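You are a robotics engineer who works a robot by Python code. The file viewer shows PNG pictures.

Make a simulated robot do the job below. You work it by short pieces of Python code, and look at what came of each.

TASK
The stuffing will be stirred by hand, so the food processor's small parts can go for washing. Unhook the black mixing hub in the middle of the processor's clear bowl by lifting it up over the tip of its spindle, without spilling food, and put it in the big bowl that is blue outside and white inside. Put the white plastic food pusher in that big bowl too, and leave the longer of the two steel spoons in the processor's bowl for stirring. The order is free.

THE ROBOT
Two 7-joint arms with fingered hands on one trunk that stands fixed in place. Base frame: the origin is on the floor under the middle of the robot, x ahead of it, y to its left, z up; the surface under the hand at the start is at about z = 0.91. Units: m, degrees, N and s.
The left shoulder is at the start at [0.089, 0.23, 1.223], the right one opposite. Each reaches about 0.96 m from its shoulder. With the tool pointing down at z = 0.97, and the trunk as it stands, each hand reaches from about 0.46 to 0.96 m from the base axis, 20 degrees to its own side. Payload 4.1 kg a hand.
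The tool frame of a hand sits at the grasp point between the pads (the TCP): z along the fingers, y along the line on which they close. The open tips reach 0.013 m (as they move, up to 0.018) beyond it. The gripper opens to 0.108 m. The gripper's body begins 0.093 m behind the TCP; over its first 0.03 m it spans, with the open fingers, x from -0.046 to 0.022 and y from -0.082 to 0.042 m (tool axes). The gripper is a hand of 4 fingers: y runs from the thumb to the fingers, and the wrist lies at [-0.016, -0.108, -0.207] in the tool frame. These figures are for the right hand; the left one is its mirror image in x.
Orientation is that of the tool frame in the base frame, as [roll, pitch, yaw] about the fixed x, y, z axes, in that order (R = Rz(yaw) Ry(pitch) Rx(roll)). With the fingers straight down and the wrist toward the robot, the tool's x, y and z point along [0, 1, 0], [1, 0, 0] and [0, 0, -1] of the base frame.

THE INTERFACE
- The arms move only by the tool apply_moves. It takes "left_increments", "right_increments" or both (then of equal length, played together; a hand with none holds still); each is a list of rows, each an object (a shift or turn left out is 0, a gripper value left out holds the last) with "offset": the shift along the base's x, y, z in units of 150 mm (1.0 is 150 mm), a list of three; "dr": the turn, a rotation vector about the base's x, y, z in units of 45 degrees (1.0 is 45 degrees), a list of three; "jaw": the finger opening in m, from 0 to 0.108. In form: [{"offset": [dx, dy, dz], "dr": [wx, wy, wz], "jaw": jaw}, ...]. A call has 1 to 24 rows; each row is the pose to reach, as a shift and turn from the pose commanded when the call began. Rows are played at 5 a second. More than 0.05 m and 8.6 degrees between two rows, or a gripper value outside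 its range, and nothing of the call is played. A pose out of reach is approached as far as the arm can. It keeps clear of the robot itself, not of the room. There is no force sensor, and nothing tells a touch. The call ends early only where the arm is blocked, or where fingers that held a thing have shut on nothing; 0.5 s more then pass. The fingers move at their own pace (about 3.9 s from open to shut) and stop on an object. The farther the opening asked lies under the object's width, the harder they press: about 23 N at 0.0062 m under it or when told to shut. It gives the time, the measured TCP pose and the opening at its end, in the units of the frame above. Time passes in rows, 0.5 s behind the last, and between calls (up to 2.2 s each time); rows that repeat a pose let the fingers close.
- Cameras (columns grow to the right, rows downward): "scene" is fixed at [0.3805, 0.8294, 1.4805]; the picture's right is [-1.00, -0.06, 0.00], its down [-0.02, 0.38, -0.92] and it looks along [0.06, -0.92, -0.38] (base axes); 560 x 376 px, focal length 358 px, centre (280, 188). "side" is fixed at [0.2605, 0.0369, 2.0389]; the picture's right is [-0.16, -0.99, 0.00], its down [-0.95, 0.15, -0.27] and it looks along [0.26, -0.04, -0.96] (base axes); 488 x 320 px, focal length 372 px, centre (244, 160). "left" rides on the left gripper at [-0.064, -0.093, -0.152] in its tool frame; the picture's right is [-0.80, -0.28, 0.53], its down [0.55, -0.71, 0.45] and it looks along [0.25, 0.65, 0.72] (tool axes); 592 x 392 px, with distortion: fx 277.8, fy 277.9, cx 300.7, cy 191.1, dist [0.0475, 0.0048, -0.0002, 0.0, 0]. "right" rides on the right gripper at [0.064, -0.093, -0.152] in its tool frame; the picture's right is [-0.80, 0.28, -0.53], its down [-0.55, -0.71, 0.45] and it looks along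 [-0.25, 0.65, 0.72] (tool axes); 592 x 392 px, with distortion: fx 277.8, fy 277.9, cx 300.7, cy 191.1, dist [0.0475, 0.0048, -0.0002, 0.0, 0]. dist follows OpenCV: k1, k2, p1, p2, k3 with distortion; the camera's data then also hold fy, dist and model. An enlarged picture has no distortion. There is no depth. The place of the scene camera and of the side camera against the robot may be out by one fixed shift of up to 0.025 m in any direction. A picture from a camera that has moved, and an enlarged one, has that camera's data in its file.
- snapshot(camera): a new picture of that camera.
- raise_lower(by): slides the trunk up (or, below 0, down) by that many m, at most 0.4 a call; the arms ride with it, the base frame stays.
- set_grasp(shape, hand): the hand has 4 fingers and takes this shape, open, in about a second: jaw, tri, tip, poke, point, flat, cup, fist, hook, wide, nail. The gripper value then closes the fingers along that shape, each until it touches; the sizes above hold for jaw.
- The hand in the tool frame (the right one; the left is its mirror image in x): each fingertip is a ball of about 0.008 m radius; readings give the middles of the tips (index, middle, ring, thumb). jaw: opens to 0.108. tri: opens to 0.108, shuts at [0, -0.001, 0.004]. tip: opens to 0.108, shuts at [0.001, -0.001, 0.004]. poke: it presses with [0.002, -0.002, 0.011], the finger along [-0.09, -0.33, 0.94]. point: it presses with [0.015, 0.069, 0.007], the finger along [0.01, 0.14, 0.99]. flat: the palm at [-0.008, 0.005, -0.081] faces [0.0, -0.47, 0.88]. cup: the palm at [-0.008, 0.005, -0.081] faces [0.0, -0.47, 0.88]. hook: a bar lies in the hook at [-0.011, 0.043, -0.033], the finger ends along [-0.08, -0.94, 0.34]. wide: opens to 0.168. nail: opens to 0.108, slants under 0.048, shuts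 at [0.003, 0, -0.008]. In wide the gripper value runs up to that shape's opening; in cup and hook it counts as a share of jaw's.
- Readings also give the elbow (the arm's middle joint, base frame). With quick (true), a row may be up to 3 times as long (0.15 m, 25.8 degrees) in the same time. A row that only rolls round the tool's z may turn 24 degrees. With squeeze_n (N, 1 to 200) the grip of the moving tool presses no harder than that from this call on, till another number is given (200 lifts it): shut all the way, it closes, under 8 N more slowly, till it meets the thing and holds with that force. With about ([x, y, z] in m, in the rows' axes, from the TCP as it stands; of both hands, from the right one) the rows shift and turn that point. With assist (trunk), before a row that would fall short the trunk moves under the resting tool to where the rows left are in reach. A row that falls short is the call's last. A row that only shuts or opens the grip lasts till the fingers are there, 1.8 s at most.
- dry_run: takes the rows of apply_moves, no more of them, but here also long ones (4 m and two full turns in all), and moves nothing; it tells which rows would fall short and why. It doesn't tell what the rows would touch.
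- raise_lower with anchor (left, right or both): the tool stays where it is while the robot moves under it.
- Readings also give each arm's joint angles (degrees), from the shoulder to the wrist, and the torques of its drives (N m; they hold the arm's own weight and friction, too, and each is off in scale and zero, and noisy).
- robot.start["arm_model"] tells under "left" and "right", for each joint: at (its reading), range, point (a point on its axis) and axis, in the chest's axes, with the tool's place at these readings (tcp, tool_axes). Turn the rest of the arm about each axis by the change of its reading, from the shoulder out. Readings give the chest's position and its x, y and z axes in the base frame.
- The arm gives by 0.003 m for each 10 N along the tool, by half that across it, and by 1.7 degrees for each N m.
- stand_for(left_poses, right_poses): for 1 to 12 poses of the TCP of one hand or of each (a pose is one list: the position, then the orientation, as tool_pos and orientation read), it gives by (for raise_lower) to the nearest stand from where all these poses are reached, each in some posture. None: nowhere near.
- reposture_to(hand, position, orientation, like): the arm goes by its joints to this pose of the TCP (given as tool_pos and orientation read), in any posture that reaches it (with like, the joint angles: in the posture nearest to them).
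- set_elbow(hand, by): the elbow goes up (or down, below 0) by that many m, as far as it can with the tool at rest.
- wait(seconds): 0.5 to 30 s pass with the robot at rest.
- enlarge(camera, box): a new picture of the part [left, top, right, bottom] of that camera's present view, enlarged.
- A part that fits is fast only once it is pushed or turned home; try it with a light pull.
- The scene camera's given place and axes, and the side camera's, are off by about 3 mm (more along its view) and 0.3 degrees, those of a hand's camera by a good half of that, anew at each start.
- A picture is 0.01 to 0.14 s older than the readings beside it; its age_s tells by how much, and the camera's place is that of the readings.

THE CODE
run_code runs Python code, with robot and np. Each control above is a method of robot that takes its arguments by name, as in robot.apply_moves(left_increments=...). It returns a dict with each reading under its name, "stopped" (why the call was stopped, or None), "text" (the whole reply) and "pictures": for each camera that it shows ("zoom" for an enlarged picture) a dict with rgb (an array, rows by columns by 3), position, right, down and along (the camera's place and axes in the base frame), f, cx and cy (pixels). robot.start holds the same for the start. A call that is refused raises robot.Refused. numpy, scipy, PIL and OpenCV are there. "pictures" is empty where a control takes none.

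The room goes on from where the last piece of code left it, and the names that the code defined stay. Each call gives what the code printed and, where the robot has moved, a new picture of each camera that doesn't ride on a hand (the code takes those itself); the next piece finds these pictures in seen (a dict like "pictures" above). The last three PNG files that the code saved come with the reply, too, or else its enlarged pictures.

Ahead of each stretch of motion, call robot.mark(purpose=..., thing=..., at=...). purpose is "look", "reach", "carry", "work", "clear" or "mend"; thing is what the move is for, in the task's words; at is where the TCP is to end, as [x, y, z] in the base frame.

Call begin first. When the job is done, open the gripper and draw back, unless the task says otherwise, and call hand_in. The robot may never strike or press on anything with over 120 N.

Request:
begin()

```text
The code runs in /workdir/runs/start0.
time_s: 0.0
left_tool_pos: [0.5119, 0.2339, 1.453]
left_orientation: [-179.8, -0.1, 90.1]
left_width: 0.1074
left_shape: jaw
left_fingertips: [[-0.009, 0.0607, 0.0041], [0.009, 0.0611, 0.0037], [0.0276, 0.0617, 0.0002], [0.0066, -0.0605, 0.0027]]
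left_joint angles: [119.0, 73.9, -53.6, 106.0, 102.4, -108.3, 62.8]
left_joint torques: [15.18, -0.59, 5.57, -3.95, -1.32, 0.38, 0.07]
left_elbow: [0.2828, 0.4836, 1.4389]
right_tool_pos: [0.6132, -0.2619, 1.4203]
right_orientation: [-179.9, -0.1, 89.9]
right_width: 0.1078
right_shape: jaw
right_fingertips: [[0.0088, 0.0614, 0.0042], [-0.0096, 0.0624, 0.0037], [-0.028, 0.0616, 0.0004], [-0.0066, -0.0614, 0.0021]]
right_joint angles: [125.5, 73.1, -78.4, 95.4, 99.8, -90.6, 50.8]
right_joint torques: [16.52, -0.99, 8.76, -4.56, -1.28, 0.38, -0.1]
right_elbow: [0.2806, -0.4739, 1.4518]
trunk travel left (down, up): [-0.699, 0.241]
chest position: [0.0037, 0.0001, 1.1919]
chest axes: [[1.0, 0.0, -0.0035], [0.0, 1.0, 0.0], [0.0035, 0.0, 1.0]]
at 0 s; pictures: scene, side
```

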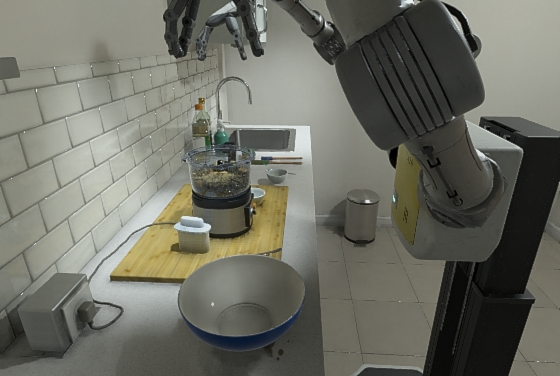

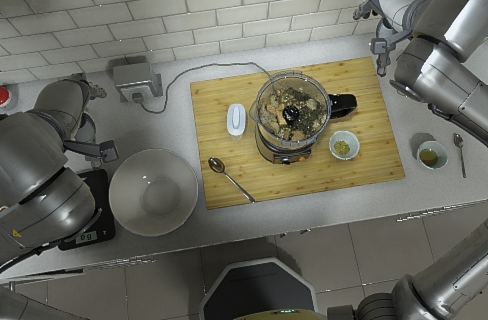

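```python
from PIL import Image
import json
print(robot.start.keys())
print(robot.start['pictures'].keys())
for k,v in robot.start['pictures'].items():
    print(k,{a:b for a,b in v.items() if a!='rgb'})
print(json.dumps(robot.start['arm_model'],default=lambda x:np.array(x).tolist()))
P={}
def enl(name,cam,box):
    r=robot.enlarge(camera=cam,box=box)
    p=r['pictures']['zoom']; P[name]=p
    Image.fromarray(p['rgb']).save(name+'.png')
    print(name,p['rgb'].shape,{a:b for a,b in p.items() if a!='rgb'})
    return p
enl('s1','side',[240,60,370,170])
enl('c1','scene',[160,135,290,265])
enl('s2','side',[190,90,280,210])
```

```text
dict_keys(['stopped', 'text', 'time_s', 'left_tool_pos', 'left_orientation', 'left_width', 'left_shape', 'left_fingertips', 'left_joint angles', 'left_joint torques', 'left_elbow', 'right_tool_pos', 'right_orientation', 'right_width', 'right_shape', 'right_fingertips', 'right_joint angles', 'right_joint torques', 'right_elbow', 'trunk travel left (down, up)', 'chest position', 'chest axes', 'pictures', 'arm_model'])
dict_keys(['scene', 'right', 'left', 'side'])
scene {'position': array([0.3805, 0.8294, 1.4805]), 'right': array([-0.9982, -0.0602,  0.    ]), 'down': array([-0.0231,  0.3826, -0.9236]), 'along': array([ 0.0556, -0.9219, -0.3833]), 'f': 358.3, 'cx': 280.0, 'cy': 188.0, 'age_s': 0.128}
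right {'position': array([ 0.5213, -0.1969,  1.5728]), 'right': array([ 0.2844, -0.7979,  0.5315]), 'down': array([-0.7061, -0.5493, -0.4468]), 'along': array([ 0.6485, -0.2483, -0.7196]), 'f': 277.8, 'cx': 300.7, 'cy': 191.1, 'fy': 277.9, 'dist': array([ 0.0475,  0.0048, -0.0002,  0.    ,  0.    ]), 'model': 'radial', 'age_s': 0.042}
left {'position': array([0.4189, 0.1709, 1.606 ]), 'right': array([-0.282 , -0.7994, -0.5305]), 'down': array([-0.7073,  0.5468, -0.448 ]), 'along': array([ 0.6483,  0.2489, -0.7196]), 'f': 277.8, 'cx': 300.7, 'cy': 191.1, 'fy': 277.9, 'dist': array([ 0.0475,  0.0048, -0.0002,  0.    ,  0.    ]), 'model': 'radial', 'age_s': 0.037}
side {'position': array([0.2605, 0.0369, 2.0389]), 'right': array([-0.1605, -0.987 ,  0.    ]), 'down': array([-0.9516,  0.1548, -0.2655]), 'along': array([ 0.2621, -0.0426, -0.9641]), 'f': 372.4, 'cx': 244.0, 'cy': 160.0, 'age_s': 0.118}
{"left": {"at": [119.02, 73.88, -53.56, 105.96, 102.43, -108.33, 62.82], "range": [[-66.0, 170.0], [-23.0, 147.0], [-147.0, 147.0], [2.0, 144.0], [-164.0, 164.0], [-115.0, 115.0], [-172.0, 172.0]], "point": [[0.0658, 0.1657, 0.0005], [0.0847, 0.2297, 0.0315], [0.1396, 0.3124, 0.0892], [0.2773, 0.4841, 0.2455], [0.3106, 0.4109, 0.3209], [0.3914, 0.2513, 0.4714], [0.4247, 0.2513, 0.4277]], "axis": [[0.001, -0.9553, -0.2955], [-0.488, -0.2584, 0.8337], [-0.4785, -0.7197, -0.5031], [0.8262, -0.1749, -0.5355], [-0.1543, 0.8439, -0.5138], [-0.7069, -0.4576, -0.5393], [-0.6067, 0.0004, 0.7949]], "slides": [false, false, false, false, false, false, false], "tcp": [0.5009, 0.235, 0.2651], "tool_axes": [[-0.0005, 1.0, -0.0009], [1.0, 0.0005, 0.0061], [0.0061, -0.0009, -1.0]]}, "right": {"at": [125.54, 73.08, -78.38, 95.36, 99.76, -90.63, 50.76], "range": [[-66.0, 170.0], [-23.0, 147.0], [-147.0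, 147.0], [2.0, 144.0], [-164.0, 164.0], [-115.0, 115.0], [-172.0, 172.0]], "point": [[0.0658, -0.1656, 0.0005], [0.0834, -0.2291, 0.0335], [0.1355, -0.3089, 0.0975], [0.2744, -0.4726, 0.2611], [0.3427, -0.4105, 0.3214], [0.4942, -0.2779, 0.4401], [0.5276, -0.2779, 0.3964]], "axis": [[-0.001, -0.9553, 0.2955], [0.5841, -0.2405, -0.7753], [0.4543, -0.6946, 0.5577], [-0.7076, 0.099, 0.6997], [0.4964, 0.7743, 0.3925], [0.6156, -0.6328, 0.4697], [0.6066, 0.0, -0.795]], "slides": [false, false, false, false, false, false, false], "tcp": [0.6037, -0.2617, 0.2338], "tool_axes": [[0.0002, 1.0, 0.0001], [1.0, -0.0002, 0.006], [0.006, 0.0001, -1.0]]}}
s1 (320, 488, 3) {'position': array([0.2605, 0.0369, 2.0389]), 'right': array([-0.1605, -0.987 ,  0.    ]), 'down': array([-0.9516,  0.1548, -0.2655]), 'along': array([ 0.2621, -0.0426, -0.9641]), 'f': 1083.3, 'cx': 66.5, 'cy': 290.9, 'age_s': 0.118}
c1 (376, 560, 3) {'position': array([0.3805, 0.8294, 1.4805]), 'right': array([-0.9982, -0.0602,  0.    ]), 'down': array([-0.0231,  0.3826, -0.9236]), 'along': array([ 0.0556, -0.9219, -0.3833]), 'f': 1036.3, 'cx': 439.1, 'cy': 153.3, 'age_s': 0.128}
s2 (320, 488, 3) {'position': array([0.2605, 0.0369, 2.0389]), 'right': array([-0.1605, -0.987 ,  0.    ]), 'down': array([-0.9516,  0.1548, -0.2655]), 'along': array([ 0.2621, -0.0426, -0.9641]), 'f': 993.1, 'cx': 268.0, 'cy': 186.7, 'age_s': 0.118}
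at 0 s; pictures: s1.png, c1.png, s2.png
```

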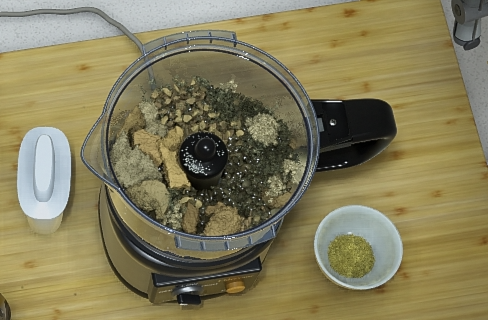

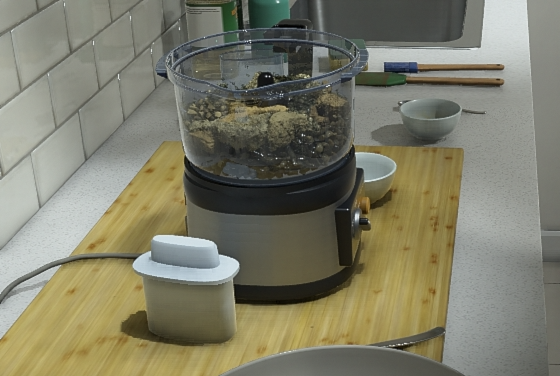

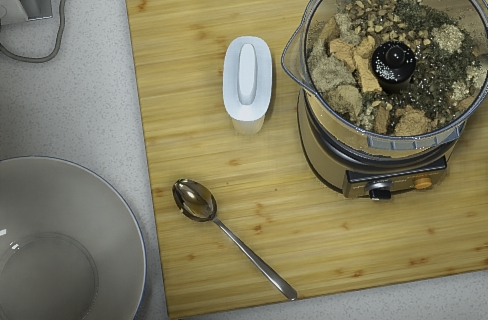

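```python
enl('s3','side',[262,90,322,140])
enl('c2','scene',[185,140,255,200])
Image.fromarray(np.vstack([robot.start['pictures']['left']['rgb'],robot.start['pictures']['right']['rgb']])).resize((1184,1568),Image.LANCZOS).save('hands.png')
```

```text
s3 (320, 488, 3) {'position': array([0.2605, 0.0369, 2.0389]), 'right': array([-0.1605, -0.987 ,  0.    ]), 'down': array([-0.9516,  0.1548, -0.2655]), 'along': array([ 0.2621, -0.0426, -0.9641]), 'f': 2383.3, 'cx': -63.2, 'cy': 448.0, 'age_s': 0.118}
c2 (376, 560, 3) {'position': array([0.3805, 0.8294, 1.4805]), 'right': array([-0.9982, -0.0602,  0.    ]), 'down': array([-0.0231,  0.3826, -0.9236]), 'along': array([ 0.0556, -0.9219, -0.3833]), 'f': 2245.4, 'cx': 656.0, 'cy': 300.8, 'age_s': 0.128}
at 0 s; pictures: s3.png, c2.png, hands.png
```

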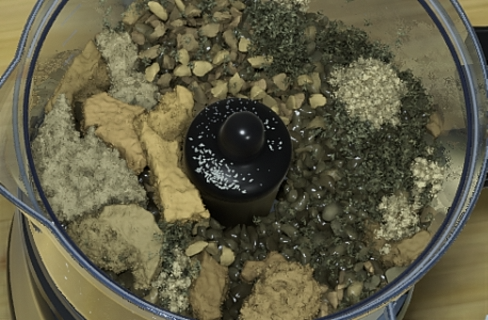

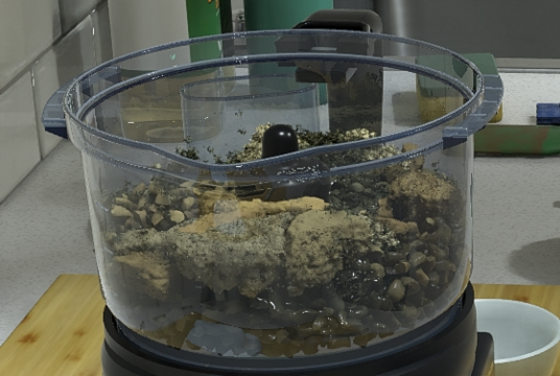

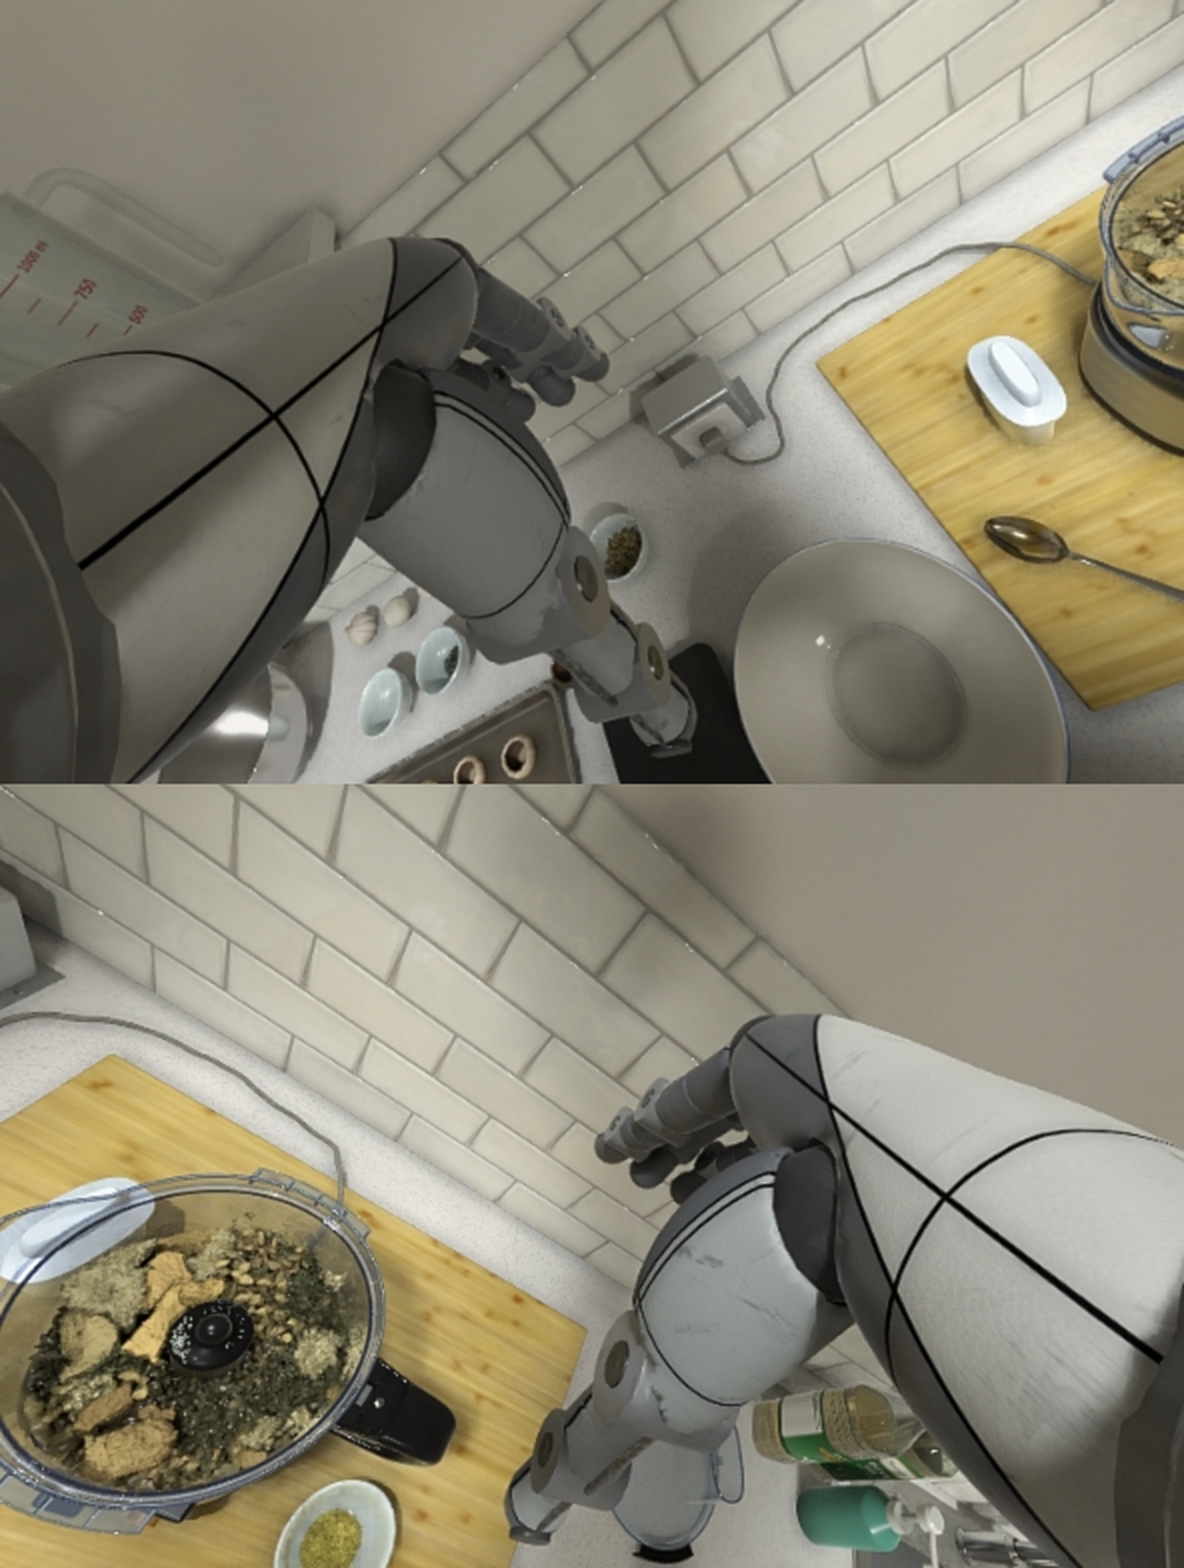

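```python
enl('s4','side',[410,120,488,185])
enl('s5','side',[195,148,273,213])
enl('c3','scene',[165,225,315,365])
```

```text
s4 (320, 488, 3) {'position': array([0.2605, 0.0369, 2.0389]), 'right': array([-0.1605, -0.987 ,  0.    ]), 'down': array([-0.9516,  0.1548, -0.2655]), 'along': array([ 0.2621, -0.0426, -0.9641]), 'f': 1833.3, 'cx': -713.2, 'cy': 196.9, 'age_s': 0.118}
s5 (320, 488, 3) {'position': array([0.2605, 0.0369, 2.0389]), 'right': array([-0.1605, -0.987 ,  0.    ]), 'down': array([-0.9516,  0.1548, -0.2655]), 'along': array([ 0.2621, -0.0426, -0.9641]), 'f': 1833.3, 'cx': 293.2, 'cy': 59.1, 'age_s': 0.118}
c3 (376, 560, 3) {'position': array([0.3805, 0.8294, 1.4805]), 'right': array([-0.9982, -0.0602,  0.    ]), 'down': array([-0.0231,  0.3826, -0.9236]), 'along': array([ 0.0556, -0.9219, -0.3833]), 'f': 962.3, 'cx': 387.4, 'cy': -99.4, 'age_s': 0.128}
at 0 s; pictures: s4.png, s5.png, c3.png
```

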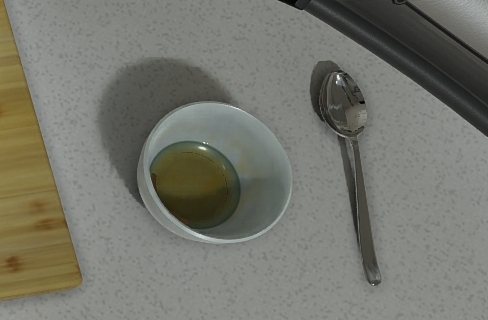

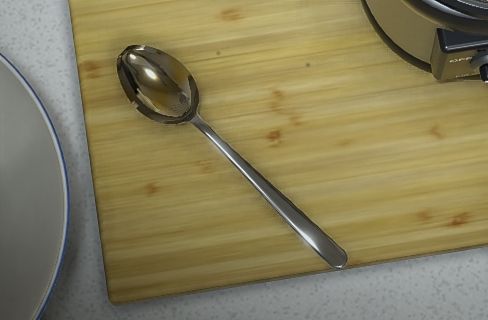

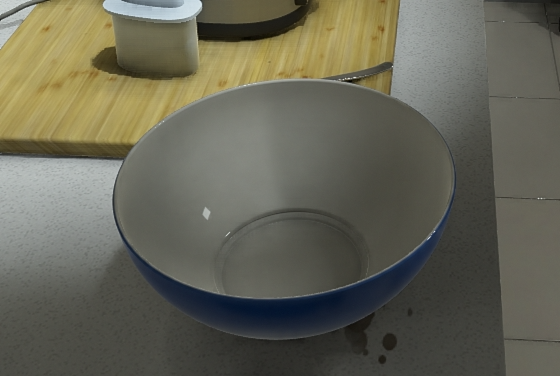

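```python
enl('r1','right',[0,185,230,385])
enl('r2','right',[65,240,145,305])
enl('l1','left',[460,150,592,310])
```

```text
r1 (393, 592, 3) {'position': array([ 0.5213, -0.1969,  1.5728]), 'right': array([ 0.2844, -0.7979,  0.5315]), 'down': array([-0.7061, -0.5493, -0.4468]), 'along': array([ 0.6485, -0.2483, -0.7196]), 'f': 559.3, 'cx': 596.8, 'cy': 12.0, 'age_s': 0.042}
r2 (393, 592, 3) {'position': array([ 0.5213, -0.1969,  1.5728]), 'right': array([ 0.2844, -0.7979,  0.5315]), 'down': array([-0.7061, -0.5493, -0.4468]), 'along': array([ 0.6485, -0.2483, -0.7196]), 'f': 1700.5, 'cx': 1458.4, 'cy': -289.1, 'age_s': 0.042}
l1 (393, 592, 3) {'position': array([0.4189, 0.1709, 1.606 ]), 'right': array([-0.282 , -0.7994, -0.5305]), 'down': array([-0.7073,  0.5468, -0.448 ]), 'along': array([ 0.6483,  0.2489, -0.7196]), 'f': 697.0, 'cx': -151.9, 'cy': 101.2, 'age_s': 0.037}
at 0 s; pictures: r1.png, r2.png, l1.png
```

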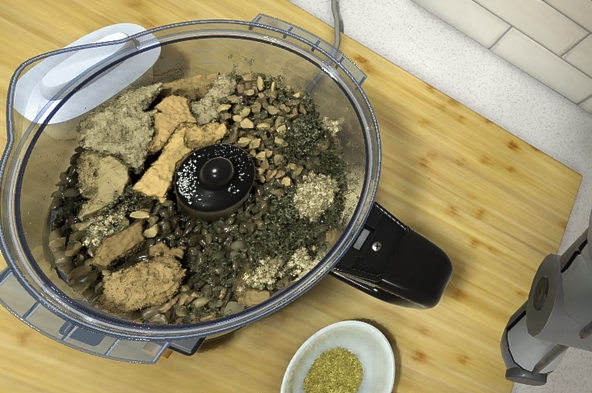

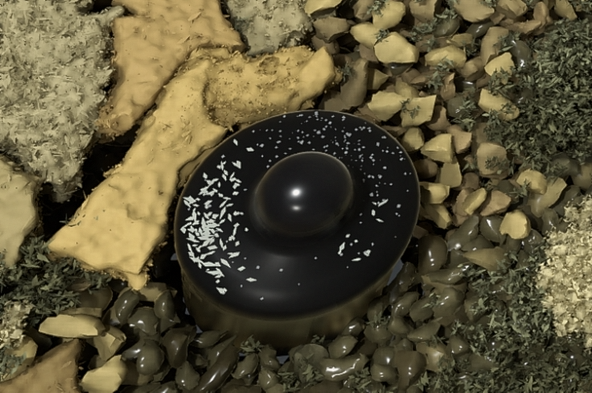

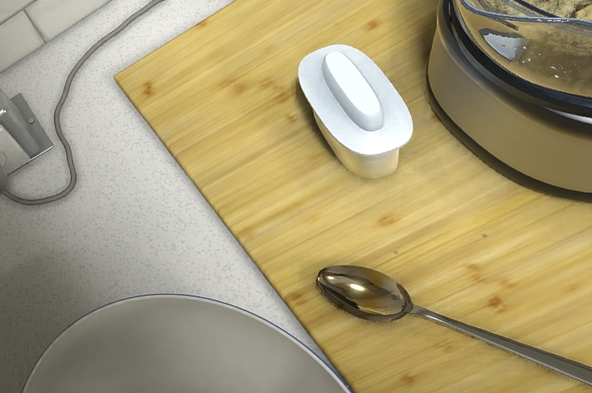

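```python
import cv2
from scipy.optimize import least_squares
from scipy.spatial.transform import Rotation as Rot
def ray(p,u,v):
    if 'dist' in p and p.get('dist') is not None:
        K=np.array([[p['f'],0,p['cx']],[0,p.get('fy',p['f']),p['cy']],[0,0,1]])
        x,y=cv2.undistortPoints(np.array([[[u,v]]],float),K,np.array(p['dist'],float))[0,0]
    else:
        x=(u-p['cx'])/p['f']; y=(v-p['cy'])/p['f']
    d=x*np.array(p['right'])+y*np.array(p['down'])+np.array(p['along'])
    return np.array(p['position'],float),d/np.linalg.norm(d)
def proj(p,X,sh=0):
    X=np.atleast_2d(X)-(np.array(p['position'])+sh)
    z=X@p['along']; x=X@p['right']/z; y=X@p['down']/z
    if 'dist' in p and p.get('dist') is not None:
        k1,k2,p1,p2,k3=p['dist']; r2=x*x+y*y
        s=1+k1*r2+k2*r2*r2+k3*r2**3
        x,y=x*s+2*p1*x*y+p2*(r2+2*x*x), y*s+p1*(r2+2*y*y)+2*p2*x*y
    return np.c_[p['cx']+p['f']*x,p['cy']+p.get('fy',p['f'])*y]
def onz(p,u,v,z,sh=0):
    o,d=ray(p,u,v); o=o+sh
    return o+d*(z-o[2])/d[2]
def tri(rs):
    A=np.zeros((3,3));b=np.zeros(3)
    for o,d in rs:
        M=np.eye(3)-np.outer(d,d);A+=M;b+=M@o
    X=np.linalg.solve(A,b)
    return X,[np.linalg.norm(np.cross(X-o,d)) for o,d in rs]
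def zoom(name,cam,u,v,h=25):
    W,H={'side':(488,320),'scene':(560,376),'left':(592,392),'right':(592,392)}[cam]
    w=h*W/H
    l=min(max(u-w,0),W-2*w); t=min(max(v-h,0),H-2*h)
    p=robot.enlarge(camera=cam,box=[int(l),int(t),int(l+2*w),int(t+2*h)])['pictures']['zoom']
    P[name]=p;return p
def mosaic(names,fn,cols=2):
    ims=[]
    for n in names:
        a=np.zeros((400,600,3),np.uint8);r=P[n]['rgb'];a[:r.shape[0],:r.shape[1]]=r
        cv2.putText(a,n,(5,15),0,0.5,(255,0,0),1);ims.append(a)
    while len(ims)%cols: ims.append(np.zeros((400,600,3),np.uint8))
    Image.fromarray(np.vstack([np.hstack(ims[i:i+cols]) for i in range(0,len(ims),cols)])).save(fn)
zoom('A_l','left',410,181,30);zoom('A_r','right',56,135,30);zoom('A_s','side',190,83);zoom('A_c','scene',110,276,30)
mosaic(['A_l','A_r','A_s','A_c'],'mA.png')
zoom('B_r','right',293,272,30);zoom('B_s','side',371,58);zoom('B_c','scene',185,184,30);zoom('D_c','scene',288,186,30)
mosaic(['B_r','B_s','B_c','D_c'],'mB.png')
zoom('C_l','left',545,330,40);zoom('P_l','left',508,192,32);zoom('P_s','side',236,120);zoom('P_c','scene',192,234,30)
mosaic(['C_l','P_l','P_s','P_c'],'mC.png')
```

```text
at 0 s; pictures: mA.png, mB.png, mC.png
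```

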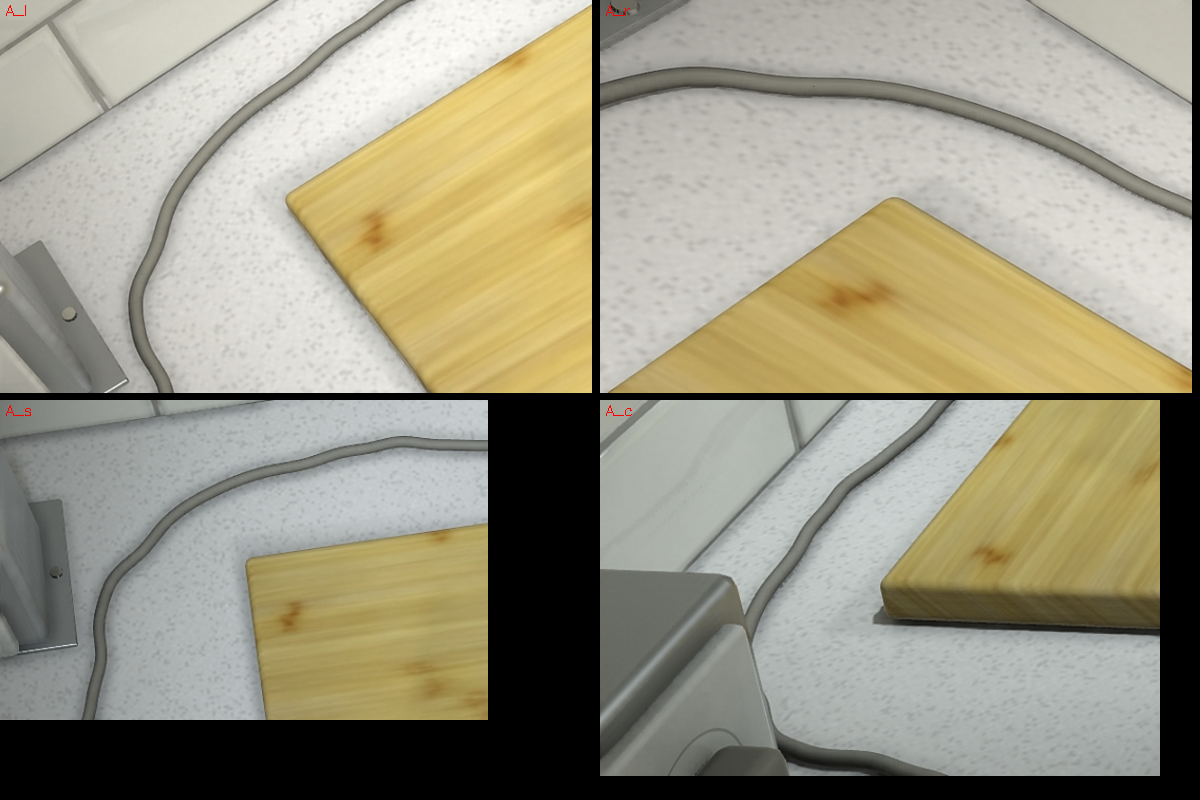

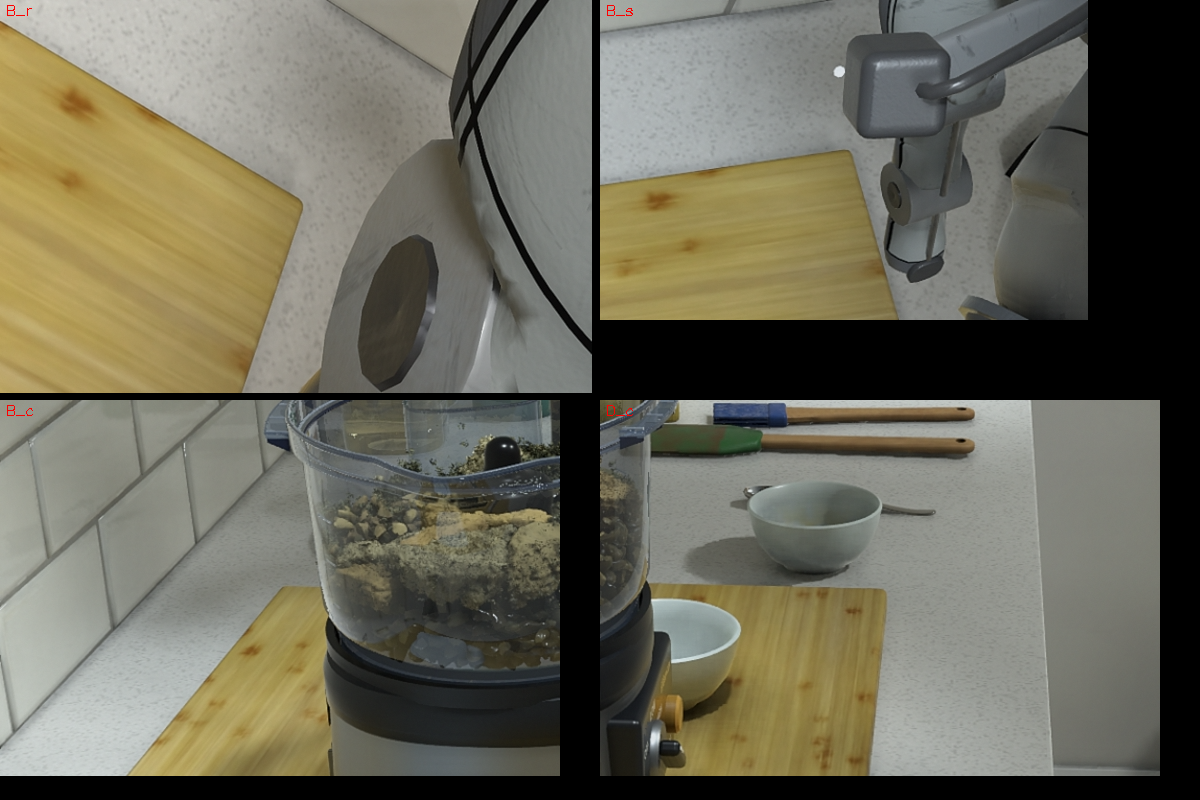

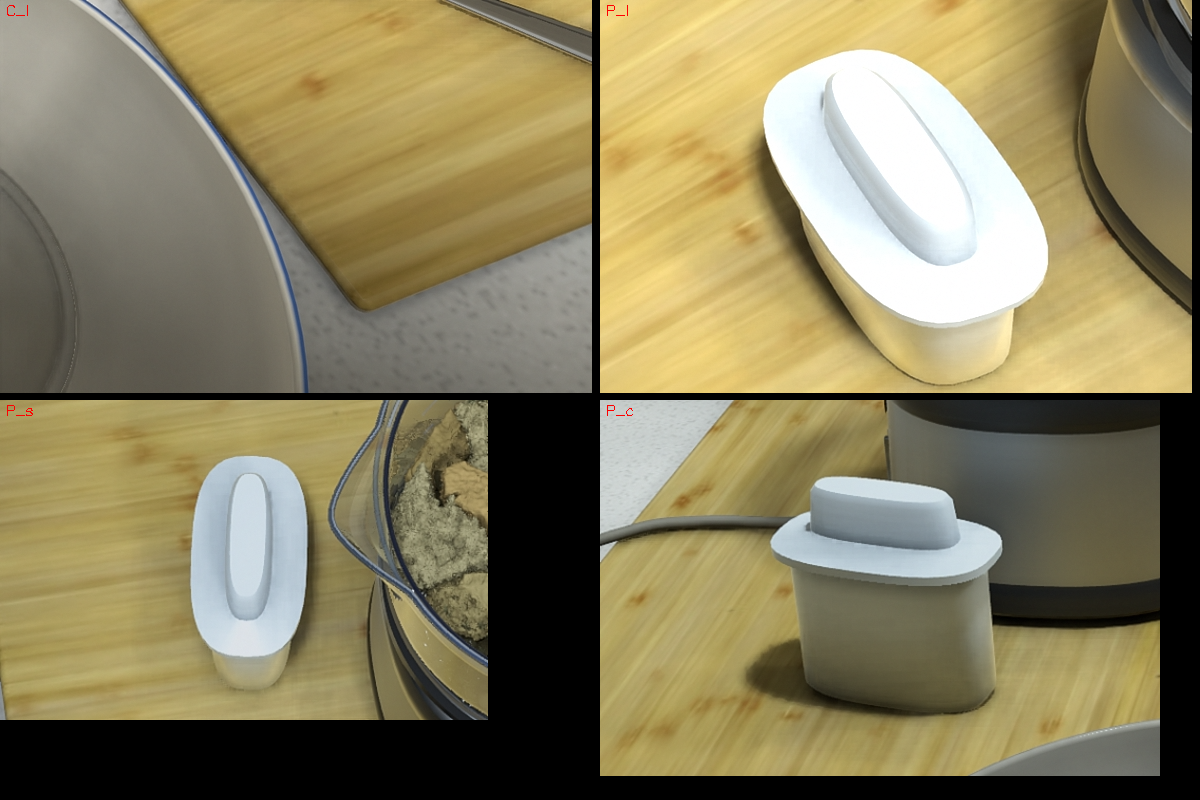

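```python
obs={
'K1':[('A_l',374,231),('A_r',256,297),('A_s',291,216),('A_c',390,155)],
'A':[('A_l',288,199),('A_r',294,198),('A_s',248,160),('A_c',282,184)],
'K2':[('B_r',76,102),('B_s',57,200),('B_c',250,250)],
'K3':[('B_r',71,180),('B_s',89,245),('B_c',301,245)],
'B':[('B_r',302,203),('B_s',249,151),('B_c',284,187)],
'C':[('C_l',362,304),('s5',110,300)],
'K4':[('C_l',314,85),('s5',152,189)],
'K5':[('A_l',517,60),('A_s',441,137),('A_c',406,40)],
'D':[('s4',81,283),('D_c',285,190)],
'Ptop':[('P_l',300,148),('P_s',248,135),('P_c',281,90)],
'Sp':[('r2',304,191),('s3',242,132),('c2',280,140)],
}
def camof(p):
    for k,v in robot.start['pictures'].items():
        if np.allclose(v['position'],p['position'],atol=1e-3): return k
cams=['scene','side','left','right']
def corr(p,c):
    q=dict(p); R=Rot.from_rotvec(c[3:]).as_matrix()
    q['position']=np.array(p['position'])+c[:3]
    for a in('right','down','along'): q[a]=R@np.array(p[a])
    return q
names=list(obs)
X0=np.array([tri([ray(P[n],u,v) for n,u,v in obs[k]])[0] for k in names])
def unpack(x):
    C={k:x[6*i:6*i+6] for i,k in enumerate(cams)}
    return C,x[24:].reshape(-1,3)
def res(x):
    C,X=unpack(x);r=[]
    for k,Xk in zip(names,X):
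        for n,u,v in obs[k]:
            r+=list((proj(corr(P[n],C[camof(P[n])]),Xk)[0]-[u,v])/2.0)
    for k in cams:
        s=(0.015,0.005) if k in('scene','side') else (0.0015,0.0025)
        r+=list(C[k][:3]/s[0])+list(C[k][3:]/s[1])
    zs=X[:9,2]; r+=list((zs-zs.mean())/0.0007)
    return np.array(r)
sol=least_squares(res,np.r_[np.zeros(24),X0.ravel()])
CC,X=unpack(sol.x)
np.set_printoptions(precision=4,suppress=True,linewidth=150)
for k in cams: print(k,CC[k][:3],np.degrees(CC[k][3:]))
for k,a,b in zip(names,X,X0): print(k,a,b)
print(np.round(sol.fun,1))
def Q(n): return corr(P[n],CC[camof(P[n])])
```

```text
scene [-0.0013 -0.0109 -0.0118] [0.0456 0.0294 0.0875]
side [-0.0001 -0.0062 -0.0111] [ 0.1049 -0.0052  0.0749]
left [0.0005 0.0005 0.0009] [ 0.0481 -0.0589  0.0508]
right [-0.0005 -0.0003 -0.0007] [-0.0976  0.0773 -0.0605]
K1 [0.8055 0.098  0.9347] [0.8066 0.0993 0.9398]
A [0.8405 0.1159 0.9336] [0.8422 0.1173 0.9371]
K2 [ 0.8279 -0.3807  0.9345] [ 0.8275 -0.3767  0.9452]
K3 [ 0.7999 -0.3912  0.9344] [ 0.7998 -0.3873  0.9447]
B [ 0.8399 -0.4855  0.9341] [ 0.8399 -0.4816  0.9435]
C [0.4286 0.1162 0.9343] [0.4262 0.1183 0.9634]
K4 [0.4911 0.0825 0.9343] [0.4867 0.0855 0.9644]
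K5 [0.8372 0.0162 0.9345] [0.8377 0.0184 0.9413]
D [ 0.4267 -0.4849  0.9342] [ 0.4266 -0.4826  0.943 ]
Ptop [ 0.664  -0.0095  1.0304] [ 0.6638 -0.0067  1.0386]
Sp [ 0.6117 -0.1486  1.1409] [ 0.6124 -0.1465  1.1501]
[-0.   0.5  0.5  0.1 -0.3  0.1  0.   0.4 -0.7 -0.7 -0.3  0.2 -0.4  0.2  0.3 -1.   0.1  0.2  0.1 -0.1 -0.2  0.7 -0.  -0.2  0.3  0.1  0.1  0.3 -0.
  0.2 -0.2 -0.1 -0.1 -0.6 -0.   0.3  0.1 -0.5  0.1  0.1 -0.2 -0.2  0.5  0.5  0.3 -0.1 -0.6  0.2 -0.2 -0.1  0.1 -0.5 -0.2 -0.7 -0.2  0.6  0.3  0.2
 -0.2 -0.1  0.5 -0.2 -0.1  0.2 -0.1 -0.7 -0.8  0.2  0.1  0.3 -0.  -0.4 -0.7  0.4 -0.   0.3  0.3  0.3  0.6  0.3 -0.4  0.4 -0.3 -0.2 -0.4 -0.7  0.5
 -0.4  0.6 -1.   0.3  0.1 -0.2 -0.  -0.   0.4 -0.2]
at 0 s; pictures: none, as the robot has not moved
```

```python
zoom('H_c','scene',220,168,16);zoom('H_s','side',291,114,14)
zoom('S_c','scene',268,252,16);zoom('S_l','left',545,282,32)
mosaic(['H_c','H_s','S_c','S_l'],'mA.png')
def up(n,k=2):
    r=P[n]['rgb'];Image.fromarray(r).resize((r.shape[1]*k,r.shape[0]*k),Image.BICUBIC).save(n+'_up.png')
up('c2');up('s1')
```

```text
at 0 s; pictures: mA.png, c2_up.png, s1_up.png
```

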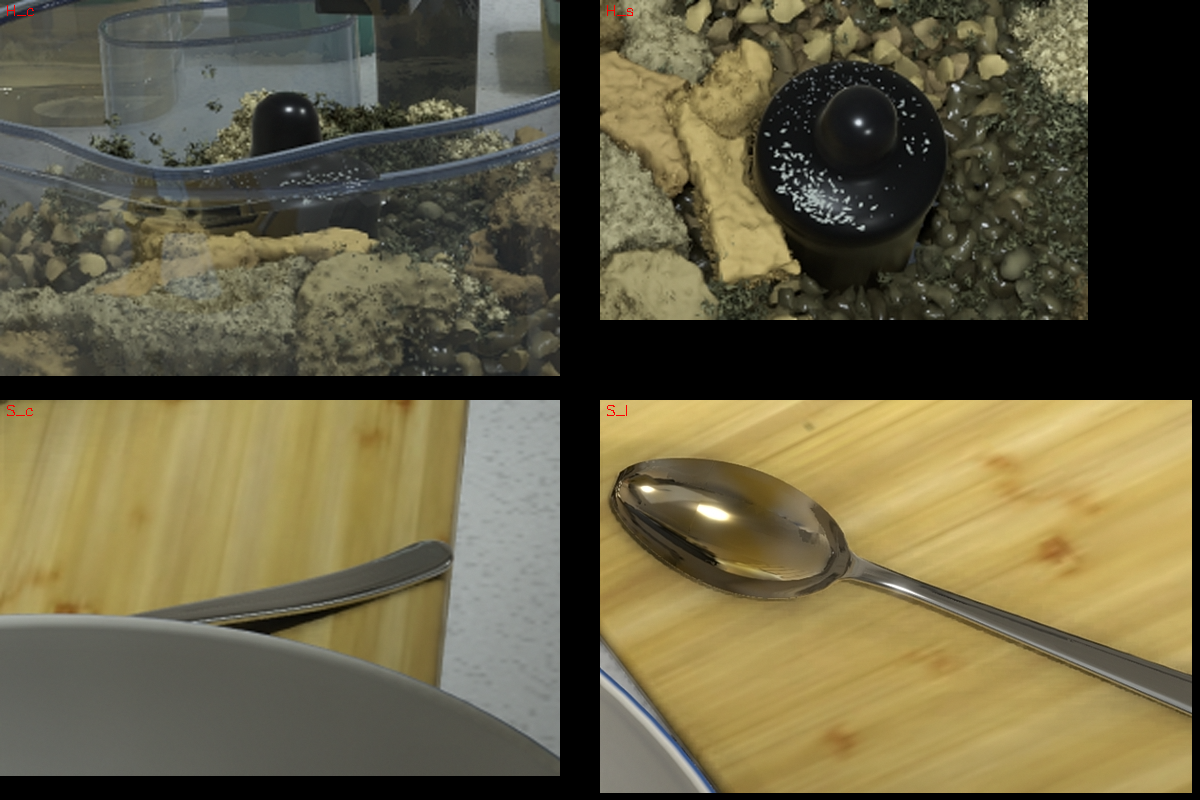

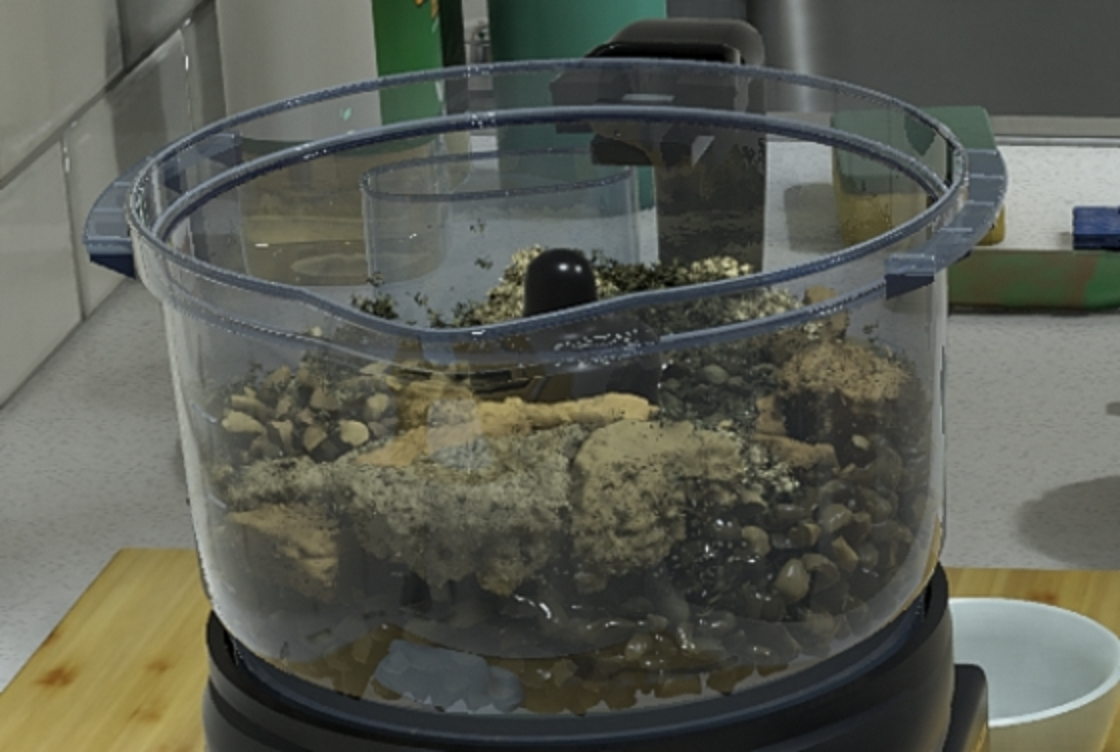

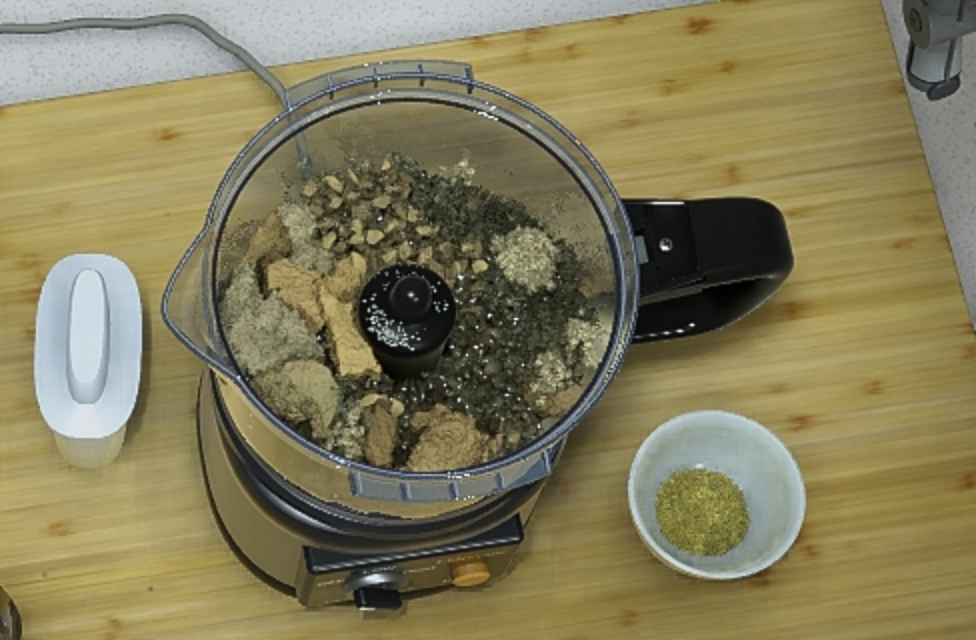

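```python
def fitcirc(ob,x0,fix=None):
    def r(x):
        o=[]
        for p,pts in ob:
            for u,v in pts:
                X=onz(p,u,v,x[2]);o.append(np.hypot(X[0]-x[0],X[1]-x[1])-x[3])
        return np.array(o)
    s=least_squares(r,x0);return s.x,np.abs(s.fun).max()
h=lambda L:[(a/2,b/2) for a,b in L]
rim=fitcirc([(Q('s1'),h([(400,73),(520,100),(600,172),(637,280),(612,380),(520,456),(420,476),(320,452),(212,210),(260,128)])),
 (Q('c2'),h([(127,210),(200,135),(350,87),(560,61),(750,69),(900,106),(968,175),(900,245),(760,280),(200,268)])),
 (Q('r1'),[(200,21),(300,43),(360,97),(380,170),(350,245),(280,305),(200,334),(100,330),(30,288)])],[0.61,-0.15,1.17,0.09]);print('rim',rim)
hub=fitcirc([(Q('r2'),[(175,225),(190,172),(240,129),(310,110),(370,122),(410,160),(421,200),(408,243),(370,287),(280,316),(215,301),(184,265)]),
 (Q('H_s'),[(155,150),(175,95),(250,60),(320,85),(347,150),(330,205),(255,245),(180,215)])],[0.61,-0.15,1.12,0.02]);print('hub',hub)
bowl=fitcirc([(Q('c3'),[(113,205),(140,142),(200,100),(290,79),(380,91),(440,133),(456,180),(430,240),(360,284),(270,299),(190,288),(130,250)]),
 (Q('s2'),[(40,156),(100,178),(135,220),(147,265),(138,312)]),(Q('l1'),[(160,294),(90,310),(40,358),(250,313),(320,355)]),(Q('C_l'),[(100,10),(190,92),(260,205),(300,325)])],[0.52,0.25,1.02,0.12]);print('bowl',bowl)
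bb=fitcirc([(Q('c3'),[(215,262),(235,227),(295,210),(345,222),(369,255)]),(Q('s2'),[(48,231),(85,248),(99,280),(88,312),(10,247)]),(Q('C_l'),[(0,168),(50,228),(78,320)])],[0.52,0.25,0.92,0.05]);print('bowl bottom',bb)
def drawc(n,cs,k=2):
    p=Q(n);im=cv2.resize(p['rgb'],None,fx=k,fy=k,interpolation=cv2.INTER_CUBIC)
    for c in cs:
        t=np.linspace(0,2*np.pi,60);X=np.c_[c[0]+c[3]*np.cos(t),c[1]+c[3]*np.sin(t),0*t+c[2]]
        for u,v in proj(p,X)*k: cv2.circle(im,(int(u),int(v)),1,(255,0,0),-1)
    Image.fromarray(im).save(n+'_c.png')
# heights on axis
ax=np.array([0.6117,-0.1486])
for z in np.arange(1.05,1.16,0.01): print(round(z,3),proj(Q('H_c'),[*ax,z]),proj(Q('c2'),[*ax,z])*2,proj(Q('r2'),[*ax,z]))
g=(255*(P['H_c']['rgb']/255.)**0.55).astype(np.uint8);Image.fromarray(g).resize((1120,752),Image.BICUBIC).save('g.png')
g=(255*(P['r2']['rgb']/255.)**0.45).astype(np.uint8);Image.fromarray(g).resize((1184,786),Image.BICUBIC).save('g2.png')
g=(255*(P['H_s']['rgb']/255.)**0.45).astype(np.uint8);Image.fromarray(g).resize((976,640),Image.BICUBIC).save('g3.png')
```

```text
rim (array([ 0.6114, -0.1485,  1.1663,  0.0936]), np.float64(0.00395564747785597))
hub (array([ 0.6118, -0.1488,  1.1232,  0.0223]), np.float64(0.0009527234432683725))
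bowl (array([0.4876, 0.2487, 1.0138, 0.1235]), np.float64(0.0023970008033641216))
bowl bottom (array([0.4884, 0.2485, 0.9292, 0.0594]), np.float64(0.0022080324770318988))
1.05 [[308.8009 463.7393]] [[584.4234 645.0555]] [[287.7879 279.4433]]
1.06 [[306.3512 427.2638]] [[581.8102 606.1481]] [[289.2941 271.0859]]
1.07 [[303.8836 390.5234]] [[579.1781 566.958 ]] [[290.8535 262.4337]]
1.08 [[301.398  353.5151]] [[576.5269 527.4823]] [[292.4689 253.4709]]
1.09 [[298.8943 316.236 ]] [[573.8562 487.7178]] [[294.1434 244.1802]]
1.1 [[296.3721 278.6832]] [[571.1659 447.6612]] [[295.8802 234.5436]]
1.11 [[293.8314 240.8537]] [[568.4558 407.3094]] [[297.683  224.5412]]
1.12 [[291.2719 202.7443]] [[565.7256 366.6591]] [[299.5555 214.1518]]
1.13 [[288.6934 164.3519]] [[562.9752 325.707 ]] [[301.5019 203.3525]]
1.14 [[286.0956 125.6734]] [[560.2042 284.4497]] [[303.5266 192.1186]]
1.15 [[283.4785  86.7055]] [[557.4126 242.8838]] [[305.6344 180.4233]]
at 0 s; pictures: g.png, g2.png, g3.png
```

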